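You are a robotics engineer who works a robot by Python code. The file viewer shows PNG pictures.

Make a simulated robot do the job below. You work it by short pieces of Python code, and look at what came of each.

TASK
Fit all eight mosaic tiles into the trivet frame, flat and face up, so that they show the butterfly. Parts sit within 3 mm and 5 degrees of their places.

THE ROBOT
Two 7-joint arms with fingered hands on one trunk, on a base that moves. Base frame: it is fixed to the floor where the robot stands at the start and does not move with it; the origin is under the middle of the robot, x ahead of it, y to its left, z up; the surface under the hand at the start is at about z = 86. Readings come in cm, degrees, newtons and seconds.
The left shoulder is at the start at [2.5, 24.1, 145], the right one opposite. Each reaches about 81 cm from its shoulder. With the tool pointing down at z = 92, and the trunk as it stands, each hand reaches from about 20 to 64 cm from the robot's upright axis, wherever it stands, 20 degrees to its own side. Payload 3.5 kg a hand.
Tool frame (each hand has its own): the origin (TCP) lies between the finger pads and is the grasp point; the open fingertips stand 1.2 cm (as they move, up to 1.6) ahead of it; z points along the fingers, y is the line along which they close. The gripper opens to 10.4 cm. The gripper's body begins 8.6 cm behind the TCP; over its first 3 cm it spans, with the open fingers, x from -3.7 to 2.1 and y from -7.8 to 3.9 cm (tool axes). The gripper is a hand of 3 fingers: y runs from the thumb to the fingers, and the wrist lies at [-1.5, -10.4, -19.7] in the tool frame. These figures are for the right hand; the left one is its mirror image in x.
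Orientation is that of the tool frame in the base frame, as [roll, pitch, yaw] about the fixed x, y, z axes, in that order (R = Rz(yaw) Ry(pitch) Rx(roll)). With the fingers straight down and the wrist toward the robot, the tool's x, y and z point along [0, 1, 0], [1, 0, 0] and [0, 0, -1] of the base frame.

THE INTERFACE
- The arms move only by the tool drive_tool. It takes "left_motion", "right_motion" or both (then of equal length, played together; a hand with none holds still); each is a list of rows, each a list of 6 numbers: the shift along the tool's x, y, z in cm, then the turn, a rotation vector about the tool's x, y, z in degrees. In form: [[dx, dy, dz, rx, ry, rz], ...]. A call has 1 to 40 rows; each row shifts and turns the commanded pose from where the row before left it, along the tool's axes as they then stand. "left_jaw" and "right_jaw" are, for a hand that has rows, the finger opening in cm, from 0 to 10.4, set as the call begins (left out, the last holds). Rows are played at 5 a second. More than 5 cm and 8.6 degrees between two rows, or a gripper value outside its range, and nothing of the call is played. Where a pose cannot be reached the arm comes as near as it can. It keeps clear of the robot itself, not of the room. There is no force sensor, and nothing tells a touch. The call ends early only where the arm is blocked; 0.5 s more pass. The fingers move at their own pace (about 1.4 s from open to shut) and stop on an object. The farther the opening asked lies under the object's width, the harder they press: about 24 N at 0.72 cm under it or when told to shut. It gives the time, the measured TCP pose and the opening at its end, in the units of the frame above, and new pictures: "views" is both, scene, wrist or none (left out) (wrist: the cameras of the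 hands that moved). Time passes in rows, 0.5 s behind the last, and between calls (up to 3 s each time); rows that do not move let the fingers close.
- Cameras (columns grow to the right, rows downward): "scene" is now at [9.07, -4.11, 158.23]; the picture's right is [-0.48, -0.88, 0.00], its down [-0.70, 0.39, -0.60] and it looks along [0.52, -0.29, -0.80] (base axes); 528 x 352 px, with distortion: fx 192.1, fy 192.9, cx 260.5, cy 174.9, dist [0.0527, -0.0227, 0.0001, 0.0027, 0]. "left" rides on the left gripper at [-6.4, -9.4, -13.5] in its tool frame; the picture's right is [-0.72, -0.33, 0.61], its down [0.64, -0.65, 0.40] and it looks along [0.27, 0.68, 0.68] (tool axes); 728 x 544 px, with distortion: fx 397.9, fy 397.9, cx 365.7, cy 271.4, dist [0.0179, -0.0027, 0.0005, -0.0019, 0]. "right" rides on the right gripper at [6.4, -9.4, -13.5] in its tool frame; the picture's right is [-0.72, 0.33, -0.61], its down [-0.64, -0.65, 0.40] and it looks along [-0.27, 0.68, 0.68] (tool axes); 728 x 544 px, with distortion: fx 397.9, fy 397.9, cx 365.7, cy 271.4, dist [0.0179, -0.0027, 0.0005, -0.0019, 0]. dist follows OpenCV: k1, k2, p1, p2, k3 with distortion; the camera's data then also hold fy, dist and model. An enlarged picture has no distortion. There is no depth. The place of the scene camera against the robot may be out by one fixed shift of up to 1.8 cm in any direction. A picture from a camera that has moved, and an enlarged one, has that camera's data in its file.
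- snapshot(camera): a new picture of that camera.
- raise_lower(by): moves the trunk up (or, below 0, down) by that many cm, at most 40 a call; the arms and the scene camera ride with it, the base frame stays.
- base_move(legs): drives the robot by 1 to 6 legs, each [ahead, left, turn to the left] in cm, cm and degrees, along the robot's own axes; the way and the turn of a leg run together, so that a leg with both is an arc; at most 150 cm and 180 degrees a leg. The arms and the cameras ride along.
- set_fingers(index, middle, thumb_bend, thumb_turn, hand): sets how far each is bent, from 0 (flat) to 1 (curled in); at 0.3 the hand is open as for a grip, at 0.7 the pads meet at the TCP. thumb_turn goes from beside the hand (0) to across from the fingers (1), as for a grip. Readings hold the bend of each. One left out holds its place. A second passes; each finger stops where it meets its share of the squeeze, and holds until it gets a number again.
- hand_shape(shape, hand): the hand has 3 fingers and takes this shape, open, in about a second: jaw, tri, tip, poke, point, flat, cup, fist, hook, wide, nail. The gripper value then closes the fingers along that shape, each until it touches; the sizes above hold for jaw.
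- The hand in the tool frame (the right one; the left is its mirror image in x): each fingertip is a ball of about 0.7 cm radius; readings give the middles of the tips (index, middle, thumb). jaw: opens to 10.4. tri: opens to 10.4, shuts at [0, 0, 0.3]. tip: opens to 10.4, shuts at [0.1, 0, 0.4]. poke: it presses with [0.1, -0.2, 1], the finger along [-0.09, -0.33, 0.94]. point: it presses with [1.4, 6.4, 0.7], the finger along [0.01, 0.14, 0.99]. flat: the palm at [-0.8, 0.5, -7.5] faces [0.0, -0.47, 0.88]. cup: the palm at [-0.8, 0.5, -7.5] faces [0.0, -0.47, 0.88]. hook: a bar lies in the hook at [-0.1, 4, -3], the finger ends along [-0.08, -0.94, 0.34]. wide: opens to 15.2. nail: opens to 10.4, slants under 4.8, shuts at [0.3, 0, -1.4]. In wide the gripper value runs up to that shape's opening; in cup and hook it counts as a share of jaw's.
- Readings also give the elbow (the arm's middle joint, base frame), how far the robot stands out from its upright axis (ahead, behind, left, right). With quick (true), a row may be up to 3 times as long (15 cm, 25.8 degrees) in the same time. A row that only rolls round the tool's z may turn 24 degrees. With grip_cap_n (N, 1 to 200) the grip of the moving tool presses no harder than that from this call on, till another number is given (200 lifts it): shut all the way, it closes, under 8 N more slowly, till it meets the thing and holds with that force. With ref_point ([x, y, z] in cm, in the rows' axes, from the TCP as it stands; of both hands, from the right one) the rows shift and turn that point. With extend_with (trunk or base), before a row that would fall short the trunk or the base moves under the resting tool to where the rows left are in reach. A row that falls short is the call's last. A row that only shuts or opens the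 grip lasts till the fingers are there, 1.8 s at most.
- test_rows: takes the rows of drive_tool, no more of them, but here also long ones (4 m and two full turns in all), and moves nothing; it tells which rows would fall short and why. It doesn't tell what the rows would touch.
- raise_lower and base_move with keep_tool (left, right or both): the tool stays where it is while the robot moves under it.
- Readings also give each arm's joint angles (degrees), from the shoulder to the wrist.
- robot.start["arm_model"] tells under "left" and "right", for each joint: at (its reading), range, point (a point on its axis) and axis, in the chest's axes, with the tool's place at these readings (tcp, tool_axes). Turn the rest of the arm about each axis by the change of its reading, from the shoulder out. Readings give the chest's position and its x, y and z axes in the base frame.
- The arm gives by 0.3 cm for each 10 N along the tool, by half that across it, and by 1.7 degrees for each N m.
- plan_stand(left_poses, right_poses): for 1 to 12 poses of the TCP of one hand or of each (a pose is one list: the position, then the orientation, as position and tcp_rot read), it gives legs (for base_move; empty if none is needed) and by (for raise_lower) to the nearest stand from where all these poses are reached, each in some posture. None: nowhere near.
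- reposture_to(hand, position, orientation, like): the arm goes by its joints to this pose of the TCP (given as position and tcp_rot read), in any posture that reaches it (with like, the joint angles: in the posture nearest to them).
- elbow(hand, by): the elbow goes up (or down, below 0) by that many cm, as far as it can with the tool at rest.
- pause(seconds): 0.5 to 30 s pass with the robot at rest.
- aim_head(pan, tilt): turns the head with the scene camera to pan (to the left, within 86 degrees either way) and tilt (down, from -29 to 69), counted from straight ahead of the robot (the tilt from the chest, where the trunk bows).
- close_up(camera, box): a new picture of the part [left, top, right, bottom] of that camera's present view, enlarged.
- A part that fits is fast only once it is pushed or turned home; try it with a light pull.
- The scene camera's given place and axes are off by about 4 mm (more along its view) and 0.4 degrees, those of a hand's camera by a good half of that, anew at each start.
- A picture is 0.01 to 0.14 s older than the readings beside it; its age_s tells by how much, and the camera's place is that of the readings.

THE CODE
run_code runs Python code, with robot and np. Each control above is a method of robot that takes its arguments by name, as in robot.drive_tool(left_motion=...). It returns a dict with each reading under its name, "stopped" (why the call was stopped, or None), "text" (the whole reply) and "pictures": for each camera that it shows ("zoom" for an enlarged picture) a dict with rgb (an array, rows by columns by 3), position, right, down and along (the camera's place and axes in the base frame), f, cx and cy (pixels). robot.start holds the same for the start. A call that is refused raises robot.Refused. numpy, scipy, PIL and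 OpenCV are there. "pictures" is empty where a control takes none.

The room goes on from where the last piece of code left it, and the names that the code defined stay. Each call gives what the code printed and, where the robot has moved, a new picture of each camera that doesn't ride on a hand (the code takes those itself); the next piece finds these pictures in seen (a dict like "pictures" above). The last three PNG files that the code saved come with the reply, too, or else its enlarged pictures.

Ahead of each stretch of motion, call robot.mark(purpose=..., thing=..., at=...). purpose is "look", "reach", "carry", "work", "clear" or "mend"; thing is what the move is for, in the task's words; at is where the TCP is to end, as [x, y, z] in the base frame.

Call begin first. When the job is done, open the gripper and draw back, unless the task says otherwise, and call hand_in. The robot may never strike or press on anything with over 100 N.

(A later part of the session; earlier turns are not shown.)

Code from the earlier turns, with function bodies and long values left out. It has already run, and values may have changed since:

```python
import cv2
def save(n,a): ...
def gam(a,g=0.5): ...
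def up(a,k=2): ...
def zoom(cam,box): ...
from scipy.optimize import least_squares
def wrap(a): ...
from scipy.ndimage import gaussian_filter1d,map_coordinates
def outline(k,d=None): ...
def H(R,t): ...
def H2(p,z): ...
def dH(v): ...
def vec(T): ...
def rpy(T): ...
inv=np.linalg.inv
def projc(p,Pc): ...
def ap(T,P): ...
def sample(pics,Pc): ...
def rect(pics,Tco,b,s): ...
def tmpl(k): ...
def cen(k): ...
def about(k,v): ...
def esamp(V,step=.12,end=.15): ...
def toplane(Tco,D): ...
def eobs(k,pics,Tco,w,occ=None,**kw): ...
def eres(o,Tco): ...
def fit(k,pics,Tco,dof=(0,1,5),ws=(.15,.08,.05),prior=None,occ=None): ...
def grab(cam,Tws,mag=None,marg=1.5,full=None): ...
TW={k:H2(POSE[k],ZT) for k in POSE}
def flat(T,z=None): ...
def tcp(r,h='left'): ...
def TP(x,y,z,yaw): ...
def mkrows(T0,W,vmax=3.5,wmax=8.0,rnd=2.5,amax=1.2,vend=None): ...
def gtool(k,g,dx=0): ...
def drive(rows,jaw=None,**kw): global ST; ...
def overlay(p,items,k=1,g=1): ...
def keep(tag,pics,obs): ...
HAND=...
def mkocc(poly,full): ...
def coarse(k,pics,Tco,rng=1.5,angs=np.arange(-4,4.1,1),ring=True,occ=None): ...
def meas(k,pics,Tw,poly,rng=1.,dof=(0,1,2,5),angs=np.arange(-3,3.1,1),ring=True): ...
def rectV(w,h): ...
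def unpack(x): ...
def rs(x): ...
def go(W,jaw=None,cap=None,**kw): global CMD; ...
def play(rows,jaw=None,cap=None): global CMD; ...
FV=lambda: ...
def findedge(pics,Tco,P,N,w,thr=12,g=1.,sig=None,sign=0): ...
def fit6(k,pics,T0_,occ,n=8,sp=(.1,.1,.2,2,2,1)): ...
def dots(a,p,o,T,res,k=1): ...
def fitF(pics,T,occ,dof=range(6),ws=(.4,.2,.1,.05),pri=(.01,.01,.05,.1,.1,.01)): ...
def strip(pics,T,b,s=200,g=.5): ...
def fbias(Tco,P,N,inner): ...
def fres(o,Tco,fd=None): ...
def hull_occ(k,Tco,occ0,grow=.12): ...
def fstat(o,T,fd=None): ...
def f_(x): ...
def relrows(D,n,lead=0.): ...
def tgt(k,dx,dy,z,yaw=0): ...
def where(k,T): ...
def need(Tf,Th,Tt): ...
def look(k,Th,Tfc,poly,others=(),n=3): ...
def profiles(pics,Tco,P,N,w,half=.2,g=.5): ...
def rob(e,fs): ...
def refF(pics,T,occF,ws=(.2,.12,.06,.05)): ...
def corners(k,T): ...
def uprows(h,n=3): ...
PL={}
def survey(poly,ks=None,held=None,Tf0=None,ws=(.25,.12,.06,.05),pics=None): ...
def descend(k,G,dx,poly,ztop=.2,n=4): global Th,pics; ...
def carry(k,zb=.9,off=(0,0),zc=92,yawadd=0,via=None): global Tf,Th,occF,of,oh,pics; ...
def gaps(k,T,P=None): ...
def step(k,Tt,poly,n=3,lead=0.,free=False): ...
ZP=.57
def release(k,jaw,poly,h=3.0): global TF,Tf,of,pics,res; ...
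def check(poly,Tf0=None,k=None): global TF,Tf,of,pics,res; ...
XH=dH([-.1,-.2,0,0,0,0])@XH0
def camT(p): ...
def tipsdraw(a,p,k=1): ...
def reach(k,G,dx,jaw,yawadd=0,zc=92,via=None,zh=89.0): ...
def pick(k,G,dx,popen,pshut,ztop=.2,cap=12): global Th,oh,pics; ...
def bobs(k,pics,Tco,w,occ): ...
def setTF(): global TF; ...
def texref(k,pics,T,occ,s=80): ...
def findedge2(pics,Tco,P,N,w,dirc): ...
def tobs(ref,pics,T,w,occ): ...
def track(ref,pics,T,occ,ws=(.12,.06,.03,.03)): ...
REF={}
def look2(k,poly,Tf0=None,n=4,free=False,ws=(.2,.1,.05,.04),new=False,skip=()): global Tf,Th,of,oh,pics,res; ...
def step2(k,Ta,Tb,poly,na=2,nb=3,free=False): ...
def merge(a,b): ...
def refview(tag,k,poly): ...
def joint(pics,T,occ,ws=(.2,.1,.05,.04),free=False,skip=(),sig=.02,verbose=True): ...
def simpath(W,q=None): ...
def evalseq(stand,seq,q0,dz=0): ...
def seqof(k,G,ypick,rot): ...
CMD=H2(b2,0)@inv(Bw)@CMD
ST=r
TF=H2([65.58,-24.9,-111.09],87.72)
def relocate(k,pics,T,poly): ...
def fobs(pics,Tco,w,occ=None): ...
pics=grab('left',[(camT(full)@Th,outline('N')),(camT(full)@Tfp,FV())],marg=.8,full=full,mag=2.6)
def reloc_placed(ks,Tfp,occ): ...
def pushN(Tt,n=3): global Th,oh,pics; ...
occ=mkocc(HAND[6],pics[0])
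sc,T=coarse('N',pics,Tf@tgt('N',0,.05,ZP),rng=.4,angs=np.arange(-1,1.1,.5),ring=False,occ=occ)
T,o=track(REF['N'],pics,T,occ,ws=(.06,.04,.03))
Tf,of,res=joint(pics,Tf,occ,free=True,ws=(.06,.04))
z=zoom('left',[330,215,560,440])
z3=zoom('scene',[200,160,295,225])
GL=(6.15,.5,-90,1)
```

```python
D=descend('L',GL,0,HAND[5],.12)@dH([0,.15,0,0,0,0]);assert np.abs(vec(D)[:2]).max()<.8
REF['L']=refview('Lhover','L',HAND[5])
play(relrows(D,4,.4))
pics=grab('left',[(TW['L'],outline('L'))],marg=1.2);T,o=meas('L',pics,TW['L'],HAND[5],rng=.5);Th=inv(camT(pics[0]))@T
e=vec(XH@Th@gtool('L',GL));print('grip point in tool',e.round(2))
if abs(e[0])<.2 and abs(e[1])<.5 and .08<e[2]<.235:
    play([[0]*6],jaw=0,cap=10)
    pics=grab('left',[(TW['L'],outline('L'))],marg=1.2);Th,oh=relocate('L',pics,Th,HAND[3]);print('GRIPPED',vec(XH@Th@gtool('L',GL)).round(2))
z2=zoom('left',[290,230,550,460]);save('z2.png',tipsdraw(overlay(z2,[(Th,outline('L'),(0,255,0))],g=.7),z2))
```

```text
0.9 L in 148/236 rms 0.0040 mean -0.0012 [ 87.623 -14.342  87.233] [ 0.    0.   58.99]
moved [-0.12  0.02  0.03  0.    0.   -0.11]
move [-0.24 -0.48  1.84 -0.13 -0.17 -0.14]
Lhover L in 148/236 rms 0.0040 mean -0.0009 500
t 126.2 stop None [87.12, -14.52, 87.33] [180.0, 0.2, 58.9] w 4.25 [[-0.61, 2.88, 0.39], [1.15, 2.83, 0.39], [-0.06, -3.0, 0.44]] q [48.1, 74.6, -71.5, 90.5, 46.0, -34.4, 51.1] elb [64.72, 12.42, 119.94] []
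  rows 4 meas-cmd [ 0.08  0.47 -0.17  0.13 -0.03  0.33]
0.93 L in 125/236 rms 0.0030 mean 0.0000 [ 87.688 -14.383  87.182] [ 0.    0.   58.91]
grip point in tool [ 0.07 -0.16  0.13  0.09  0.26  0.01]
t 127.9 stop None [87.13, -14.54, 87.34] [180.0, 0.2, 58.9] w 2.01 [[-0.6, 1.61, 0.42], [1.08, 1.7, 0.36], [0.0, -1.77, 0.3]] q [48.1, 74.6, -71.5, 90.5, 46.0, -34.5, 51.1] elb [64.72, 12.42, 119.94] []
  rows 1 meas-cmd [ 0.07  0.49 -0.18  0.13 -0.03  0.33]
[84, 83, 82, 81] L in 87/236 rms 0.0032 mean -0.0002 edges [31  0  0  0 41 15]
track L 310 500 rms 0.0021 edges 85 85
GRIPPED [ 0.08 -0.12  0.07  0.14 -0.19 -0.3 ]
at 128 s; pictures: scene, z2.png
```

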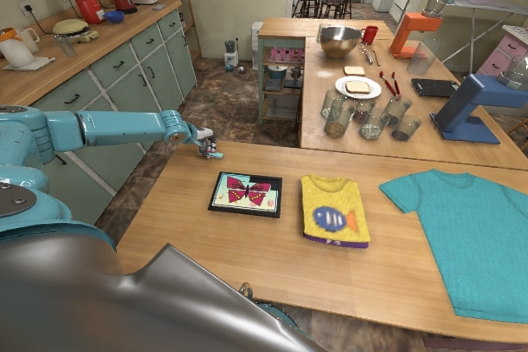

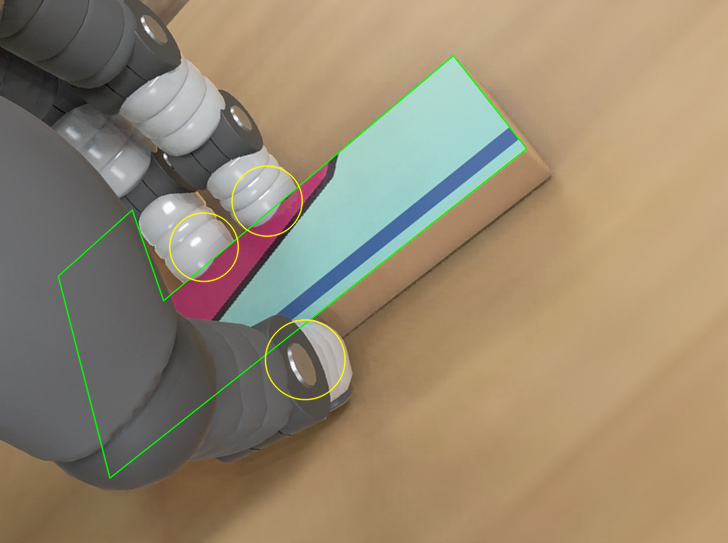

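```python
ROT=wrap(rpy(TF@gtool('L',GL))[5]-rpy(CMD)[5]);print(ROT)
carry('L',zb=.6,off=(.1,.25),yawadd=0 if ROT<0 else -360,zc=92.3)
HAND[2]=[(0,220),(230,172),(266,189),(335,225),(372,272),(398,305),(396,322),(372,342),(352,349),(340,335),(346,358),(352,372),(385,376),(410,376),(423,398),(416,418),(378,437),(325,447),(295,440),(187,386),(154,443),(30,544),(0,544)]
full=robot.snapshot(camera='left')['pictures']['left'];pics=grab('left',[(camT(full)@Th,outline('L'))],marg=1,full=full,mag=4);Th0=Th;Th,oh=relocate('L',pics,Th,HAND[2]);print('change',where('L',inv(Th0)@Th).round(2))
look2('L',HAND[2],free=True,ws=(.35,.2,.1,.05,.04))
z3=zoom('scene',[215,150,305,215]);save('z3.png',up(gam(z3['rgb'],.8),2))
```

```text
-170.27454779765185
to [  68.12  -31.55   90.08  179.86   -0.19 -111.34] -111.3398567381804
t 133.5 stop None [68.46, -31.62, 90.25] [179.8, 0.1, -111.7] w 1.96 [[-0.6, 1.61, 0.42], [1.08, 1.7, 0.36], [0.0, -1.77, 0.3]] q [71.6, 27.4, -78.8, 54.0, 100.8, -103.5, -131.1] elb [65.46, -12.37, 116.17] []
  rows 27 meas-cmd [-0.06 -0.34 -0.17 -0.2  -0.1   0.36]
[67, 64, 64, 62] L in 73/236 rms 0.0059 mean -0.0002 edges [18  0  0  0 39 16]
track L 327 500 rms 0.0024 edges 72 73
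change [ 0.03 -0.01 -0.08 -0.14  0.45 -0.23]
track L 327 500 rms 0.0026 edges 69 71
F [ 6.55840e+01 -2.50490e+01  8.76990e+01  1.20000e-02 -8.40000e-02
 -1.11143e+02] [(0, 108, -0.001, 0.002), (1, 7, -0.001, 0.0), (2, 13, -0.044, 0.04), (3, 78, 0.0, 0.001), (6, 34, -0.006, 0.0)]
   W edges 195/214 tex 500/500 [-0.001 -0.117  0.184]
   Y edges 202/219 tex 492/493 [-0.013 -0.014 -0.676]
   Z edges 173/197 tex 499/499 [ 0.004 -0.111  0.617]
   U edges 112/125 tex 471/473 [-0.066 -0.083  0.449]
   V edges 97/122 tex 331/331 [-0.103 -0.136  0.369]
   P edges 150/169 tex 500/500 [-0.045  0.003 -0.439]
TILE [-0.132  0.047  2.4   -0.127  0.94  -0.581] in hand change [-0.003  0.002  0.002  0.045  0.127 -0.085] hand error [-0.243  0.078 -0.042 -0.013 -0.083 -0.101]
  gaps {'L:P': -0.052, 'U:rim': -0.022, 'D:V': 0.231, 'D:N': -0.039, 'R:rim': 0.216, 'L:N': -0.091} underside z 1.13..1.30
  tips in frame [[4.53, 3.33, 2.14], [6.21, 3.23, 2.2], [5.16, 6.71, 2.25]]
at 134 s; pictures: scene, l.png, z3.png
```

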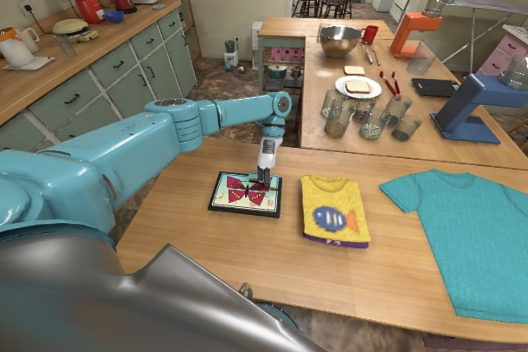

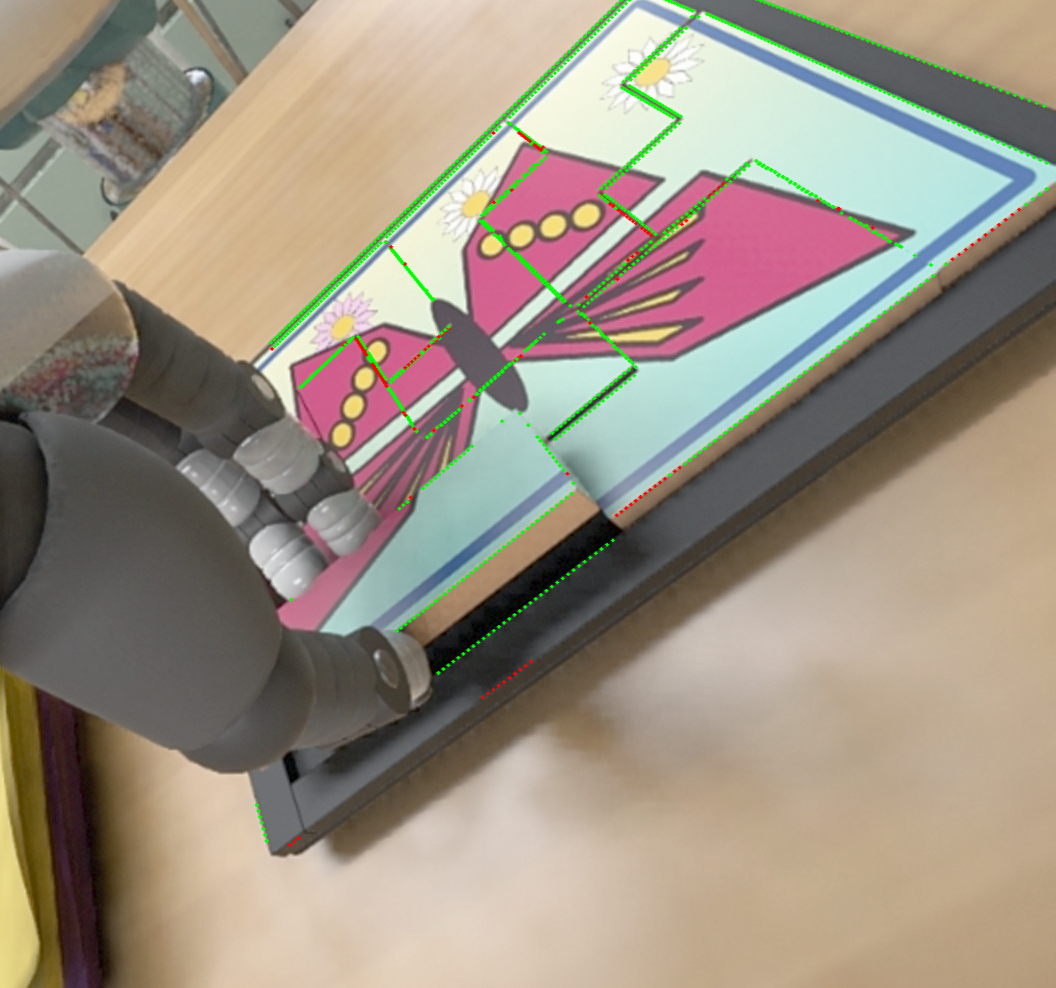

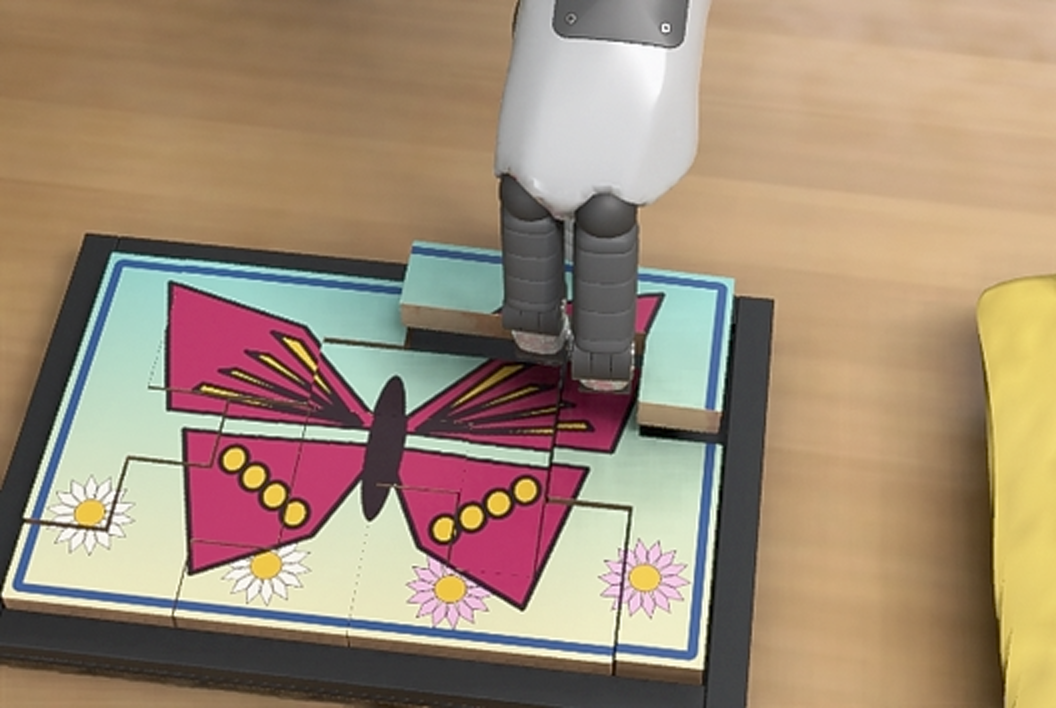

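```python
for kk in res: PL[kk]=res[kk][0]
TS_=None
def scenefit(held=True,ws=(.25,.12,.08,.06)):
    "head camera against the placed tiles (pattern and edges) and the rim"
    global TS_
    full=robot.snapshot(camera='scene')['pictures']['scene'];Tc=camT(full)
    T=inv(Tc)@TF if TS_ is None else TS_
    sp=grab('scene',[(Tc@T,FV())],marg=2.,full=full,mag=6)
    if TS_ is None:
        sc,Tk=coarse('U',sp,T@PL['U'],rng=2,angs=np.arange(-1,1.1,1),ring=False);T=Tk@inv(PL['U']);print('coarse',sc)
    oc=(lambda P:np.zeros(P.shape[:-1],bool));ocs=oc
    if held:
        Tsh=T@inv(Tf);tips=np.array(ST['left_fingertips']);M=np.zeros((1400,1800),np.uint8);g=lambda P:np.round(P[...,:2]/P[...,2:]*800+[900,700]).astype(np.int32)
        for t in tips:
            pts=np.array([[t[0]+dx,t[1]+dy+np.sign(t[1])*e,t[2]+dz] for dx in(-1.05,1.05) for dy in(-.75,.75) for dz,e in((.7,0),(-1,1.2),(-4,2.6),(-9,2))])
            cv2.fillConvexPoly(M,cv2.convexHull(g(ap(Tsh@inv(XH),pts))),1)
        oc=lambda P:(lambda u:M[np.clip(u[...,1],0,1399),np.clip(u[...,0],0,1799)]>0)(g(P));ocs=hull_occ('L',Tsh@Th,oc,.15)
    P={k:PL[k].copy() for k in PL};ks=list(PL)
    for w in ws:
        o2=ocs
        for k in ks:o2=hull_occ(k,T@P[k],o2,.15)
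        o=fobs(sp,T,max(w,.07),o2);inner=o['I']>=4;_,s=fbias(T,toplane(T,o['D']),o['N'],inner);wt=np.where(inner,.2,np.where(s>0,0,1.))
        tt={k:tobsS(REF[k],sp,T@P[k],w,ocs) for k in ks};ot={k:eobs(k,sp,T@P[k],min(w,.1),ocs) for k in ks}
        def un(x): return T@dH(x[:6]),{k:PL[k]@about(k,[x[6+3*i],x[7+3*i],0,0,0,x[8+3*i]]) for i,k in enumerate(ks)}
        def r_(x):
            T1,P1=un(x);fs=max(w/6,.012);pw=np.concatenate([np.array([1,1,.06])*(3 if w>.1 or k in'WZY' else .2) for k in ks])
            return np.concatenate([rob(fres(o,T1),fs)*wt,np.degrees((Tc@T1)[:2,2])*.05,x[6:]*pw]+[rob(eres(tt[k],T1@P1[k]),fs)*.5 for k in ks]+[rob(eres(ot[k],T1@P1[k]),fs)*.25 for k in ks])
        T,P=un(least_squares(r_,np.zeros(6+3*len(ks))).x)
    print('scene F',rpy(Tc@T).round(2),fstat(o,T))
    for k in ks: e=eres(tt[k],T@P[k]);print('  ',k,(abs(e)<.03).sum(),len(e),where(k,P[k])[[0,1,5]].round(3))
    TS_=T;return sp,T,P,oc
def tobsS(ref,pics,T,w,occ):
    P,N=ref['P'],ref['N'];ds=.01;sig=.035;n=int((w+4*sig)/ds);ss=np.arange(-n,n+1)*ds
    C,ok=sample(pics,ap(T,P[:,None]+ss[None,:,None]*N[:,None]));ok=ok.all(1);G=(gaussian_filter1d(C,sig/ds,axis=1,order=1)*(sig/ds)*2.5*ref['dirc'][:,None]).sum(2)
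    pk=(G>=np.roll(G,1,1))&(G>=np.roll(G,-1,1))&(abs(ss)<=w);j=np.clip(np.argmax(G*pk*np.exp(-.5*(ss/w)**2),1),1,len(ss)-2);r_=np.arange(len(P))
    a,b,c=G[r_,j-1],G[r_,j],G[r_,j+1];off=ss[j]+ds*np.clip(.5*(a-c)/np.minimum(a-2*b+c,-1e-9),-1,1);ok&=(b>40)&pk[r_,j]&~occ(ap(T,P));D=ap(T,P+off[:,None]*N)
    return dict(k=ref['k'],D=(D/D[:,2:])[ok],P=P[ok],N=N[ok])
def both():
    global Th,PS
    sp,Ts,PS,oc=scenefit();Tsh=Ts@inv(Tf);occ=mkocc(HAND[2],pics[0]);T=Th
    for w in(.12,.08,.06):
        a=tobs(REF['L'],pics,T,min(w,.05),occ);b=eobs('L',pics,T,min(w,.05),occ);c=eobs('L',sp,Tsh@T,w,oc)
        f=lambda x:(lambda T1:np.r_[rob(eres(a,T1),.006)*.5,rob(eres(b,T1),.006)*.5,rob(eres(c,Tsh@T1),.015)*.7])(T@about('L',x))
        T=T@about('L',least_squares(f,np.zeros(6)).x)
    e=eres(c,Tsh@T);print('L scene edges',[(int(i),int((c['I']==i).sum()),round(float(np.median(e[c['I']==i])),3)) for i in np.unique(c['I'])],'hand rms %.4f'%np.median(abs(eres(a,T))))
    Th=T;print('TILE',where('L',inv(Tf)@Th).round(3));P=dict(PL);P.update({k:v[0] for k,v in res.items()});P['N']=PS['N'];gaps('L',inv(Tf)@Th,P)
    z=zoom('scene',[232,160,296,203]);save('z3.png',dots(overlay(z,[(Tsh@Th,outline('L'),(0,255,255)),(Ts@PS['N'],outline('N'),(255,255,0))],k=2,g=.8),z,c,Tsh@Th,eres,2))
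both()
```

```text
coarse 0.8937634029471215
scene F [  65.27  -25.9    87.32   -0.45   -0.14 -110.91] [(1, 95, 0.002, 0.007), (2, 71, -0.002, 0.006), (3, 95, -0.0, 0.007)]
   W 495 497 [-0.002 -0.11   0.201]
   Y 427 460 [-0.011 -0.01  -0.62 ]
   Z 457 467 [-0.005 -0.106  0.601]
   U 381 437 [-0.096 -0.082  0.313]
   V 442 451 [-0.126 -0.132  0.262]
   P 466 484 [-0.052  0.02  -0.569]
   N 408 464 [-0.065  0.057 -0.148]
L scene edges [(0, 24, 0.003), (1, 5, 0.005), (2, 16, 0.004), (3, 39, 0.001), (4, 42, 0.001), (5, 14, 0.01)] hand rms 0.0034
TILE [-0.153  0.05   2.403  0.396  1.121 -0.781]
  gaps {'L:P': -0.078, 'U:rim': -0.056, 'D:V': 0.248, 'D:N': 0.01, 'R:rim': 0.234, 'L:N': -0.102} underside z 1.10..1.33
at 134 s; pictures: z3.png
```

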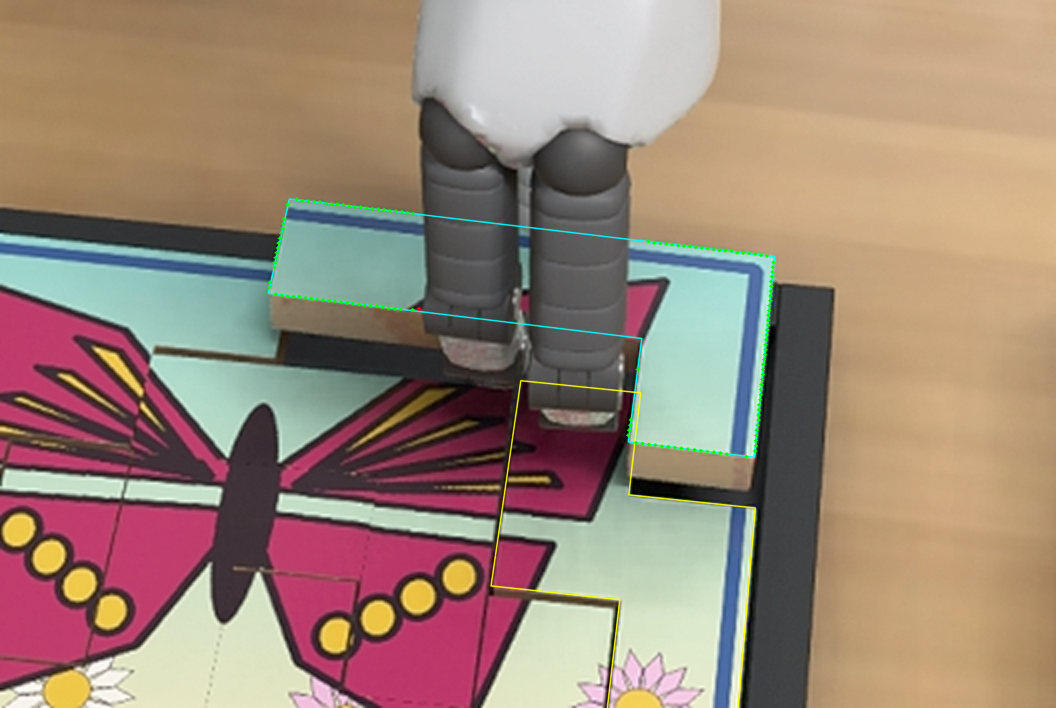

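```python
ZP=.6;PL['N']=PS['N']
for k in PL: PL[k][2,3]=ZP
Tf,of,res=joint(pics,Tf,hull_occ('L',Th,mkocc(HAND[2],pics[0]),.08),free=True,ws=(.08,.05,.04))
for kk in res: PL[kk]=res[kk][0]
both();PL['N']=PS['N']
REF['L']=texref('L',pics,Th,mkocc(HAND[2],pics[0]))
step('L',tgt('L',.08,.24,1.55,0),HAND[2],n=4,lead=.5);both()
```

```text
F [ 6.55760e+01 -2.50380e+01  8.76920e+01  3.30000e-02 -1.08000e-01
 -1.11118e+02] [(0, 108, 0.0, 0.002), (1, 7, 0.009, 0.0), (2, 13, -0.036, 0.04), (3, 78, 0.0, 0.001), (6, 33, 0.004, 0.0)]
   W edges 195/214 tex 500/500 [ 0.011 -0.08   0.157]
   Y edges 211/218 tex 491/493 [ 0.006  0.023 -0.726]
   Z edges 164/200 tex 499/499 [ 0.009 -0.076  0.59 ]
   U edges 113/126 tex 471/473 [-0.065 -0.044  0.416]
   V edges 99/123 tex 331/331 [-0.099 -0.101  0.326]
   P edges 157/167 tex 498/498 [-0.029  0.033 -0.453]
scene F [  65.23  -25.88   87.32   -0.15   -0.17 -110.95] [(1, 95, 0.002, 0.005), (2, 71, 0.003, 0.006), (3, 95, 0.0, 0.004)]
   W 493 496 [ 0.008 -0.08   0.058]
   Y 416 461 [ 0.004  0.017 -0.713]
   Z 450 465 [ 0.002 -0.083  0.558]
   U 379 436 [-0.091 -0.044  0.259]
   V 445 457 [-0.115 -0.113  0.258]
   P 474 484 [-0.029  0.018 -0.478]
   N 415 472 [-0.064  0.094 -0.085]
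L scene edges [(0, 24, 0.002), (1, 19, 0.005), (2, 16, 0.001), (3, 39, -0.001), (4, 43, 0.001), (5, 14, 0.001)] hand rms 0.0024
TILE [-0.155  0.07   2.423  0.068  1.088 -0.759]
  gaps {'L:P': -0.095, 'U:rim': -0.067, 'D:V': 0.228, 'D:N': -0.015, 'R:rim': 0.236, 'L:N': -0.101} underside z 1.14..1.33
move [ 0.229 -0.17   0.881 -0.066  1.091 -0.755]
t 134.5 stop None [68.58, -31.91, 89.51] [-179.9, -1.1, -110.9] w 1.94 [[-0.6, 1.61, 0.42], [1.08, 1.7, 0.36], [0.0, -1.77, 0.3]] q [70.8, 27.1, -78.2, 52.6, 100.6, -102.1, -132.3] elb [65.7, -12.55, 116.17] []
  rows 4 meas-cmd [-0.05 -0.39 -0.31  0.17  0.01  0.32]
track L 500 500 rms 0.0007 edges 82 84
F [ 6.56250e+01 -2.49250e+01  8.77480e+01 -2.80000e-02 -1.40000e-02
 -1.11215e+02] [(0, 113, 0.0, 0.002), (1, 4, 0.009, 0.0), (2, 12, -0.03, 0.036), (3, 75, 0.0, 0.001)]
   W edges 191/214 tex 500/500 [ 0.011 -0.079  0.18 ]
   Y edges 207/215 tex 492/493 [ 0.006  0.024 -0.72 ]
   Z edges 169/200 tex 499/499 [ 0.009 -0.076  0.584]
   U edges 128/135 tex 479/481 [-0.064 -0.045  0.401]
   V edges 111/134 tex 438/438 [-0.098 -0.101  0.327]
   P edges 164/187 tex 500/500 [-0.03   0.035 -0.48 ]
TILE [ 0.131  0.253  1.628  0.138 -0.112  0.026] in hand change [ 0.011 -0.012 -0.02  -0.174  0.088 -0.016] hand error [ 0.041 -0.024 -0.097  0.312  0.201 -0.037]
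  gaps {'L:P': 0.205, 'U:rim': -0.178, 'D:V': 0.402, 'D:N': 0.218, 'R:rim': -0.055, 'L:N': 0.251} underside z 0.41..0.44
  tips in frame [[4.84, 3.53, 1.34], [6.52, 3.44, 1.43], [5.42, 6.91, 1.47]]
scene F [  65.23  -25.89   87.33   -0.16   -0.19 -110.96] [(1, 95, 0.002, 0.004), (2, 72, 0.002, 0.006), (3, 95, 0.0, 0.003)]
   W 492 496 [ 0.008 -0.081  0.063]
   Y 419 461 [ 0.004  0.017 -0.707]
   Z 452 466 [ 0.002 -0.083  0.556]
   U 374 430 [-0.089 -0.044  0.274]
   V 458 470 [-0.114 -0.113  0.254]
   P 487 496 [-0.029  0.018 -0.46 ]
   N 411 472 [-0.063  0.095 -0.082]
L scene edges [(0, 24, 0.004), (1, 15, 0.005), (2, 16, 0.0), (3, 39, -0.003), (4, 42, 0.002), (5, 14, -0.018)] hand rms 0.0006
TILE [ 0.119  0.269  1.649  0.335 -0.133  0.027]
  gaps {'L:P': 0.193, 'U:rim': -0.198, 'D:V': 0.421, 'D:N': 0.237, 'R:rim': -0.044, 'L:N': 0.239} underside z 0.43..0.47
at 135 s; pictures: scene, l.png, z3.png
```

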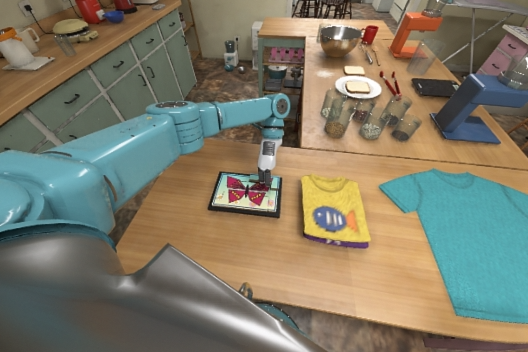

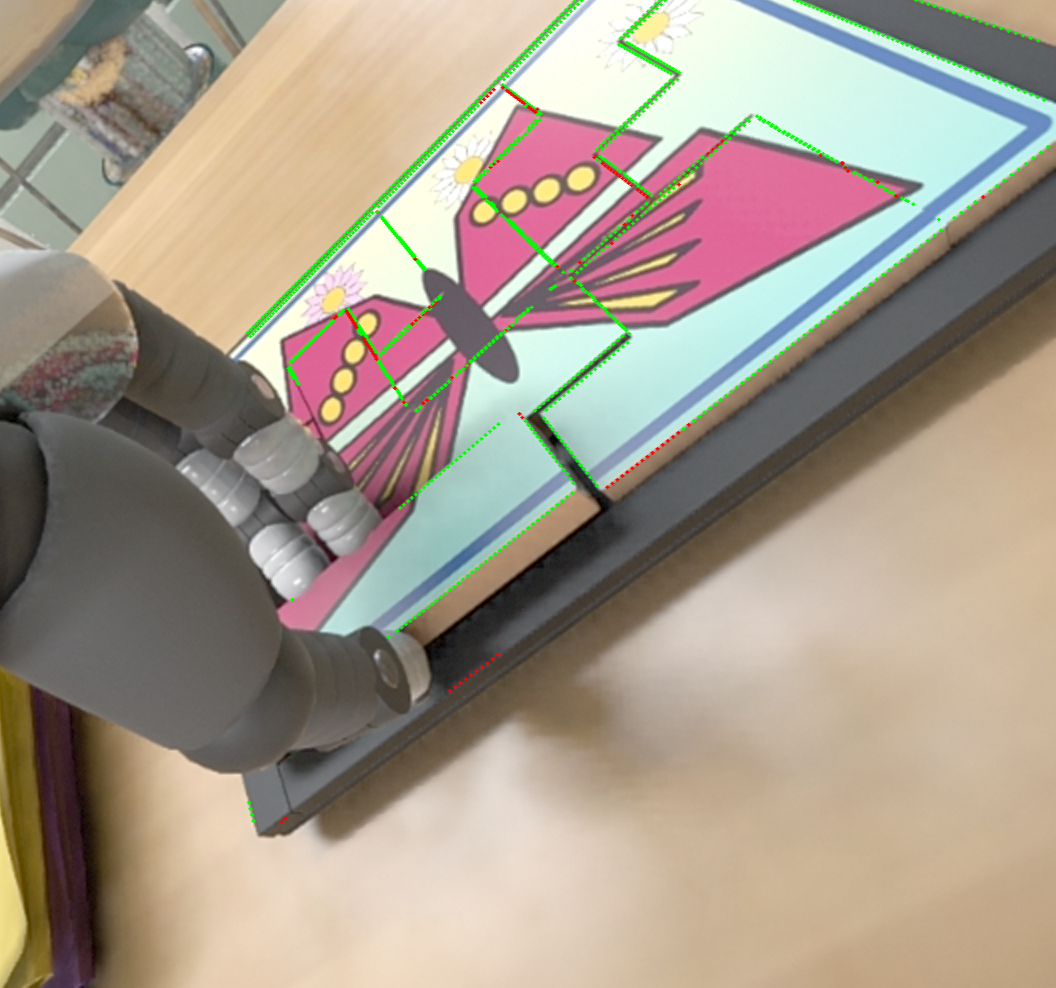

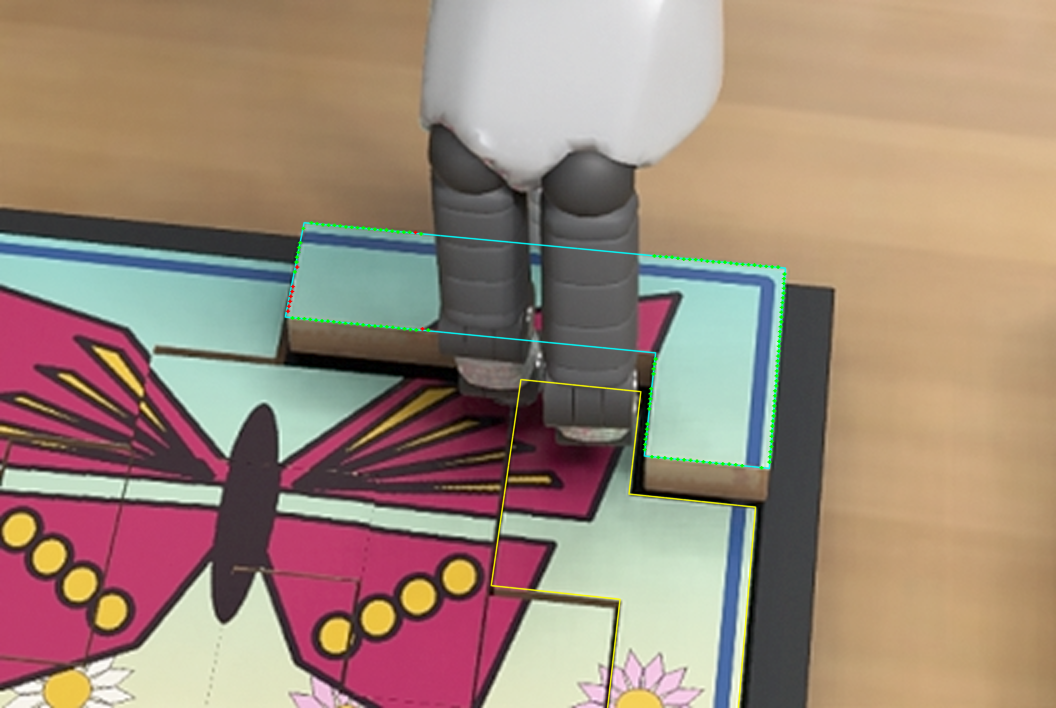

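```python
def pushL(Tt,n):
    global pics,Th,oh
    for kk in res: PL[kk]=res[kk][0]
    D=need(Tf,Th,Tt);print(vec(D).round(3))
    robot.mark(purpose='carry',thing='mosaic tile (L shape)',at=[float(x) for x in(CMD@D)[:3,3]])
    play(relrows(D,n));look2('L',HAND[2],Tf0=inv(XH)@inv(D)@XH@Tf,free=True)
    for kk in res: PL[kk]=res[kk][0]
    z=zoom('scene',[240,170,300,215]);sc,Tk=coarse('N',[z],TS_@PL['N'],rng=.35,angs=[0],ring=False);print('N coarse',sc,where('N',inv(TS_)@Tk).round(2));PL['N']=inv(TS_)@Tk
    both();PL['N']=PS['N']
pushL(tgt('L',-.07,-.14,1.62,0),5)
```

```text
[-0.191  0.407  0.026 -0.335 -0.134  0.021]
t 135.8 stop None [68.23, -31.59, 89.38] [179.7, -0.8, -110.8] w 1.94 [[-0.62, 1.49, 0.44], [1.08, 1.7, 0.36], [0.0, -1.77, 0.3]] q [70.4, 27.5, -78.2, 53.6, 100.7, -102.3, -131.6] elb [65.5, -12.02, 116.01] []
  rows 5 meas-cmd [-0.04 -0.35 -0.21  0.11 -0.16  0.19]
track L 488 500 rms 0.0027 edges 83 83
F [ 6.5673e+01 -2.4858e+01  8.7774e+01 -5.0000e-03 -9.5000e-02 -1.1112e+02] [(0, 111, 0.0, 0.002), (1, 7, 0.004, 0.0), (2, 16, -0.035, 0.031), (3, 74, 0.0, 0.001), (6, 32, 0.004, 0.0)]
   W edges 192/215 tex 500/500 [ 0.011 -0.079  0.171]
   Y edges 201/212 tex 491/493 [ 0.006  0.023 -0.724]
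   Z edges 155/188 tex 499/499 [ 0.006 -0.076  0.601]
   U edges 104/114 tex 474/476 [-0.066 -0.045  0.401]
   V edges 71/95 tex 384/384 [-0.105 -0.109  0.216]
   P edges 150/168 tex 500/500 [-0.03   0.034 -0.48 ]
TILE [-0.023 -0.126  1.536 -1.41   0.599 -0.363] in hand change [ 0.035 -0.017 -0.067 -1.349  0.386 -0.319] hand error [ 0.012 -0.032  0.016 -0.061 -0.214  0.041]
  gaps {'L:P': 0.047, 'U:rim': 0.2, 'D:V': 0.009, 'D:N': -0.212, 'R:rim': 0.106, 'L:N': 0.065} underside z 0.25..0.41
  tips in frame [[4.64, 3.27, 1.29], [6.33, 3.06, 1.39], [5.25, 6.53, 1.42]]
N coarse 0.8335877488899331 [-0.11  0.01  0.6   0.    0.   -0.09]
scene F [  65.23  -25.9    87.33   -0.15   -0.19 -110.96] [(1, 95, 0.002, 0.005), (2, 73, 0.003, 0.006), (3, 95, -0.0, 0.004)]
   W 494 495 [ 0.007 -0.08   0.066]
   Y 433 468 [ 0.004  0.017 -0.709]
   Z 453 463 [-0.    -0.082  0.584]
   U 387 438 [-0.086 -0.043  0.298]
   V 416 428 [-0.119 -0.121  0.129]
   P 485 494 [-0.03   0.018 -0.465]
   N 416 467 [-0.071 -0.014 -0.487]
L scene edges [(0, 24, 0.004), (1, 19, -0.002), (2, 17, -0.003), (3, 39, -0.001), (4, 42, 0.002), (5, 14, -0.007)] hand rms 0.0005
TILE [-0.049 -0.067  1.611 -0.847  0.81  -0.476]
  gaps {'L:P': 0.02, 'U:rim': 0.118, 'D:V': 0.081, 'D:N': -0.028, 'R:rim': 0.133, 'L:N': 0.018} underside z 0.33..0.50
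at 136 s; pictures: scene, l.png, z3.png
```

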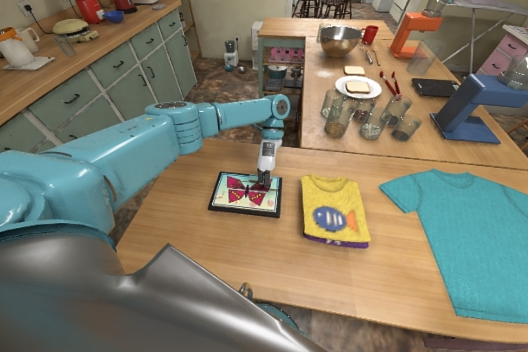

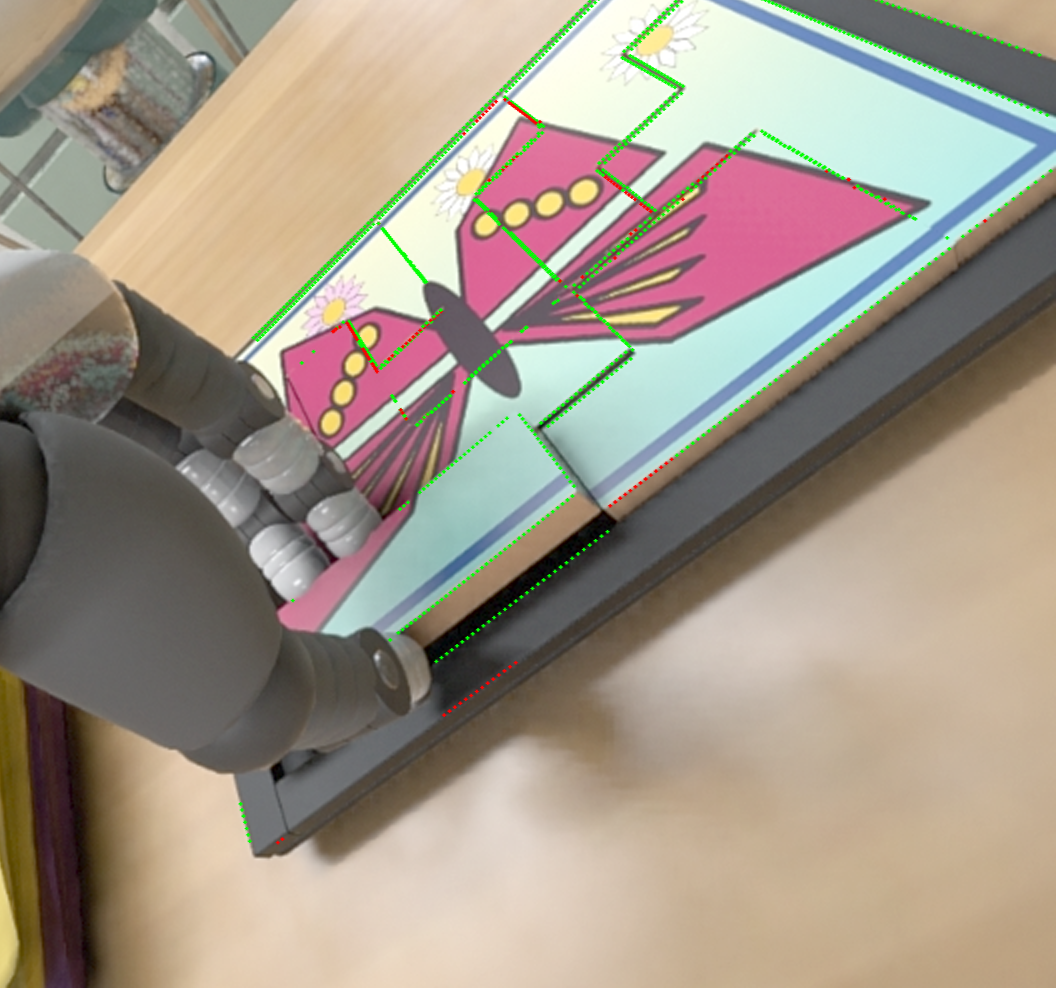

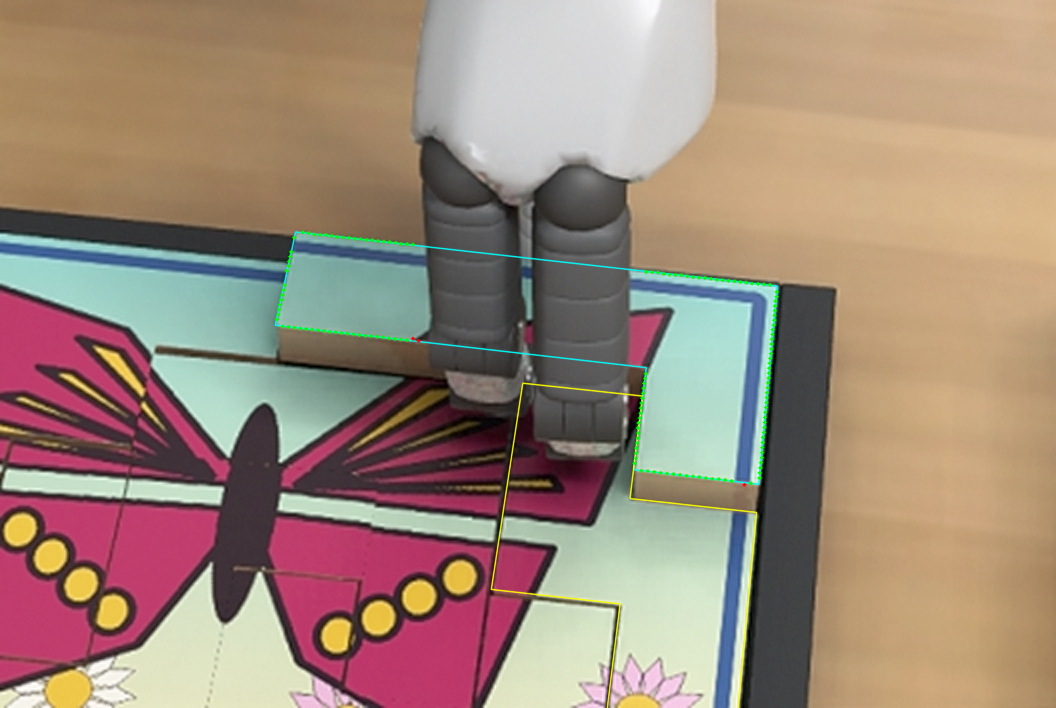

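```python
PL['L']=flat(inv(Tf)@Th,ZP);C0_=CMD.copy()
robot.mark(purpose='clear',thing='mosaic tile (L shape)',at=[float(x) for x in CMD[:3,3]+[0,0,3]])
play([[0]*6]+uprows(3.0),jaw=3.4);Tfp=inv(XH)@inv(CMD)@C0_@XH@Tf
full=robot.snapshot(camera='left')['pictures']['left'];pics=grab('left',[(camT(full)@Tfp,FV())],marg=.8,full=full,mag=2.8);occ=mkocc(HAND[4],full)
Lp=PL.pop('L');Tf,of,res=joint(pics,Tfp,hull_occ('L',Tfp@Lp,occ,.3),free=True)
sc,T=coarse('L',pics,Tf@Lp,rng=.6,angs=np.arange(-1,1.1,.5),ring=False,occ=occ);T,o=track(REF['L'],pics,T,occ,ws=(.1,.06,.04,.03));print(sc,where('L',inv(Tf)@T).round(3))
z=zoom('left',[290,200,630,500]);save('z.png',gam(z['rgb'],.8));z3=zoom('scene',[203,163,291,222]);save('z3.png',up(gam(z3['rgb'],.8),2))
```

```text
t 137.9 stop None [68.08, -31.48, 92.35] [179.7, -0.8, -110.8] w 3.27 [[-0.57, 2.35, 0.46], [1.14, 2.52, 0.38], [0.01, -2.45, 0.31]] q [72.1, 29.9, -76.5, 59.0, 101.9, -104.6, -127.7] elb [66.42, -11.22, 116.8] []
  rows 4 meas-cmd [-0.09 -0.17 -0.18  0.11 -0.16  0.19]
F [ 6.55790e+01 -2.49370e+01  8.77940e+01  6.00000e-03 -8.00000e-03
 -1.11076e+02] [(0, 111, -0.0, 0.002), (1, 5, 0.011, 0.001), (2, 6, 0.07, 0.002), (3, 73, 0.0, 0.001)]
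   W edges 183/209 tex 500/500 [ 0.014 -0.075  0.184]
   Y edges 193/203 tex 492/494 [ 0.004  0.029 -0.655]
   Z edges 129/161 tex 499/499 [ 0.013 -0.069  0.614]
   U edges 113/133 tex 480/482 [-0.058 -0.042  0.402]
   V edges 111/137 tex 490/490 [-0.099 -0.107  0.198]
   P edges 151/158 tex 493/493 [-0.036  0.042 -0.45 ]
   N edges 24/36 tex 13/13 [-0.12  -0.005  0.17 ]
track L 436 500 rms 0.0012 edges 147 159
0.7257627382864621 [-0.062  0.038  0.589 -0.079 -0.72   0.466]
at 138 s; pictures: scene, z.png, z3.png
```

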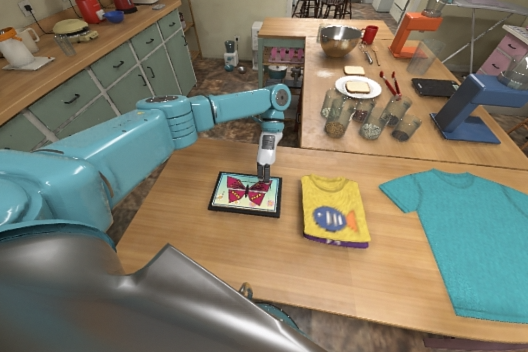

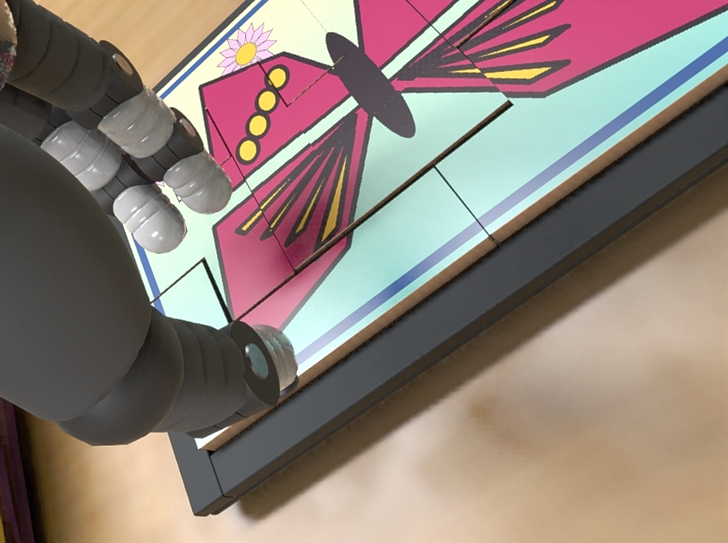

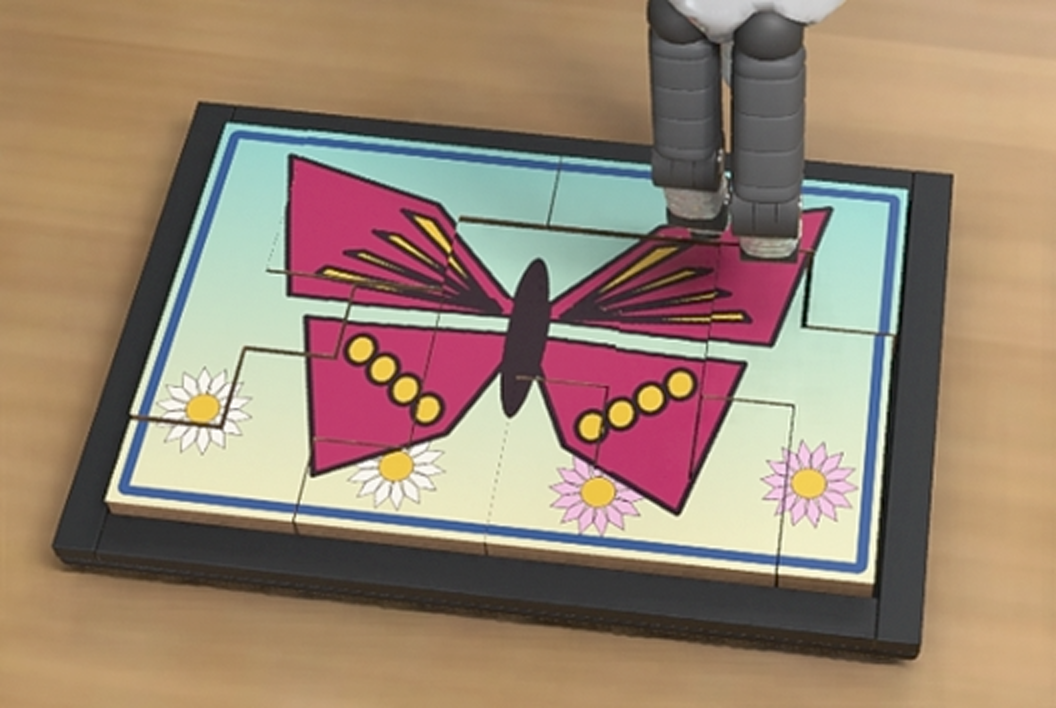

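```python
for kk in res: PL[kk]=res[kk][0]
PL['L']=flat(inv(Tf)@T,ZP);setTF();c=rpy(CMD)
Wp=[[c[0],c[1]+3,97,c[5]+15],[72,-8,103,-15]];t=robot.test_rows(left_motion=mkrows(CMD,Wp,rnd=4));assert 'every row' in t['text'],t['text']
robot.mark(purpose='clear',thing='mosaic tiles',at=[72,-8,103]);go(Wp,jaw=10.4,rnd=4)
full=robot.snapshot(camera='left')['pictures']['left'];Tc=camT(full);pics=grab('left',[(TF,FV())],marg=1.2,full=full,mag=5.5);occ=mkocc(HAND[9],full)
sc,Tk=coarse('U',pics,inv(Tc)@TF@PL['U'],rng=1,angs=[0],ring=False,occ=occ);Tf=Tk@inv(PL['U'])
Tf,of,res=joint(pics,Tf,occ,free=True,ws=(.15,.1,.06,.04))
sp,Ts,PS,oc=scenefit(held=False)
print('two-camera 6-dof of each tile: dx dy top-z roll pitch yaw')
for k in PL:
    T=res[k][0] if k in res else PS[k]
    for w in(.06,.04):
        a=tobs(REF[k],pics,Tf@T,w,occ);b=eobs(k,pics,Tf@T,w,occ);c_=tobsS(REF[k],sp,Ts@T,w+.02,oc);d=eobs(k,sp,Ts@T,w+.02,oc)
        f=lambda x:(lambda T1:np.r_[rob(eres(a,Tf@T1),.008),rob(eres(b,Tf@T1),.008)*.5,rob(eres(c_,Ts@T1),.015)*.5,rob(eres(d,Ts@T1),.015)*.3])(T@about(k,x))
        T=T@about(k,least_squares(f,np.zeros(6)).x)
    print(k,where(k,T).round(2),'worst corner %.2f cm'%np.linalg.norm(corners(k,T)[:,:2],axis=1).max())
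z=zoom('left',[340,110,640,335]);save('z.png',gam(z['rgb'],.85));z3=zoom('scene',[203,163,291,222]);save('z3.png',up(gam(z3['rgb'],.85),2))
```

```text
t 141.1 stop None [72.55, -8.24, 103.31] [179.9, -0.2, -15.2] w 10.25 [[-0.63, 5.56, 0.33], [1.02, 5.93, 0.36], [0.04, -5.9, 0.19]] q [62.1, 102.6, -71.5, 110.1, 127.1, -56.2, -68.2] elb [57.95, 21.24, 130.03] []
  rows 14 meas-cmd [ 0.59  0.09 -0.31 -0.1   0.2   0.2 ]
F [ 6.57470e+01 -2.50220e+01  8.77360e+01  4.80000e-02 -4.20000e-02
 -1.11137e+02] [(0, 145, 0.002, 0.002), (1, 95, 0.0, 0.001), (2, 95, 0.017, 0.006)]
   W edges 202/211 tex 500/500 [-0.017 -0.071  0.009]
   Y edges 202/209 tex 482/494 [-0.025  0.028 -0.691]
   Z edges 106/173 tex 472/499 [-0.014 -0.075  0.577]
   U edges 191/208 tex 481/484 [-0.093 -0.035  0.318]
   V edges 153/171 tex 499/499 [-0.122 -0.118  0.138]
   P edges 159/174 tex 500/500 [-0.054  0.025 -0.422]
   N edges 202/224 tex 495/495 [-0.131 -0.01   0.417]
   L edges 161/205 tex 349/350 [-0.073  0.026  0.087]
scene F [  65.22  -25.89   87.33   -0.13   -0.22 -110.96] [(1, 95, 0.002, 0.005), (2, 145, 0.003, 0.006), (3, 95, -0.0, 0.004)]
   W 493 496 [ 0.01  -0.075  0.051]
   Y 412 453 [ 0.002  0.022 -0.652]
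   Z 455 468 [ 0.004 -0.079  0.566]
   U 379 438 [-0.087 -0.043  0.268]
   V 480 495 [-0.118 -0.125  0.089]
   P 492 499 [-0.035  0.021 -0.498]
   N 422 473 [-0.143 -0.017  0.406]
   L 446 450 [-0.071  0.018  0.139]
two-camera 6-dof of each tile: dx dy top-z roll pitch yaw
W [-0.   -0.07  0.58 -0.19 -0.08  0.04] worst corner 0.07 cm
Y [-0.01  0.04  0.57 -0.08  0.15 -0.68] worst corner 0.09 cm
Z [-0.01 -0.07  0.59 -0.33 -0.6   0.39] worst corner 0.09 cm
U [-0.08 -0.04  0.59 -0.16  0.02  0.25] worst corner 0.11 cm
V [-0.11 -0.11  0.59 -0.04 -0.16  0.03] worst corner 0.16 cm
P [-0.05  0.04  0.58 -0.23  0.04 -0.44] worst corner 0.09 cm
N [-0.14 -0.01  0.61 -0.03  0.    0.39] worst corner 0.18 cm
L [-0.06  0.03  0.59 -0.19 -0.27 -0.05] worst corner 0.07 cm
at 141 s; pictures: scene, z.png, z3.png
```

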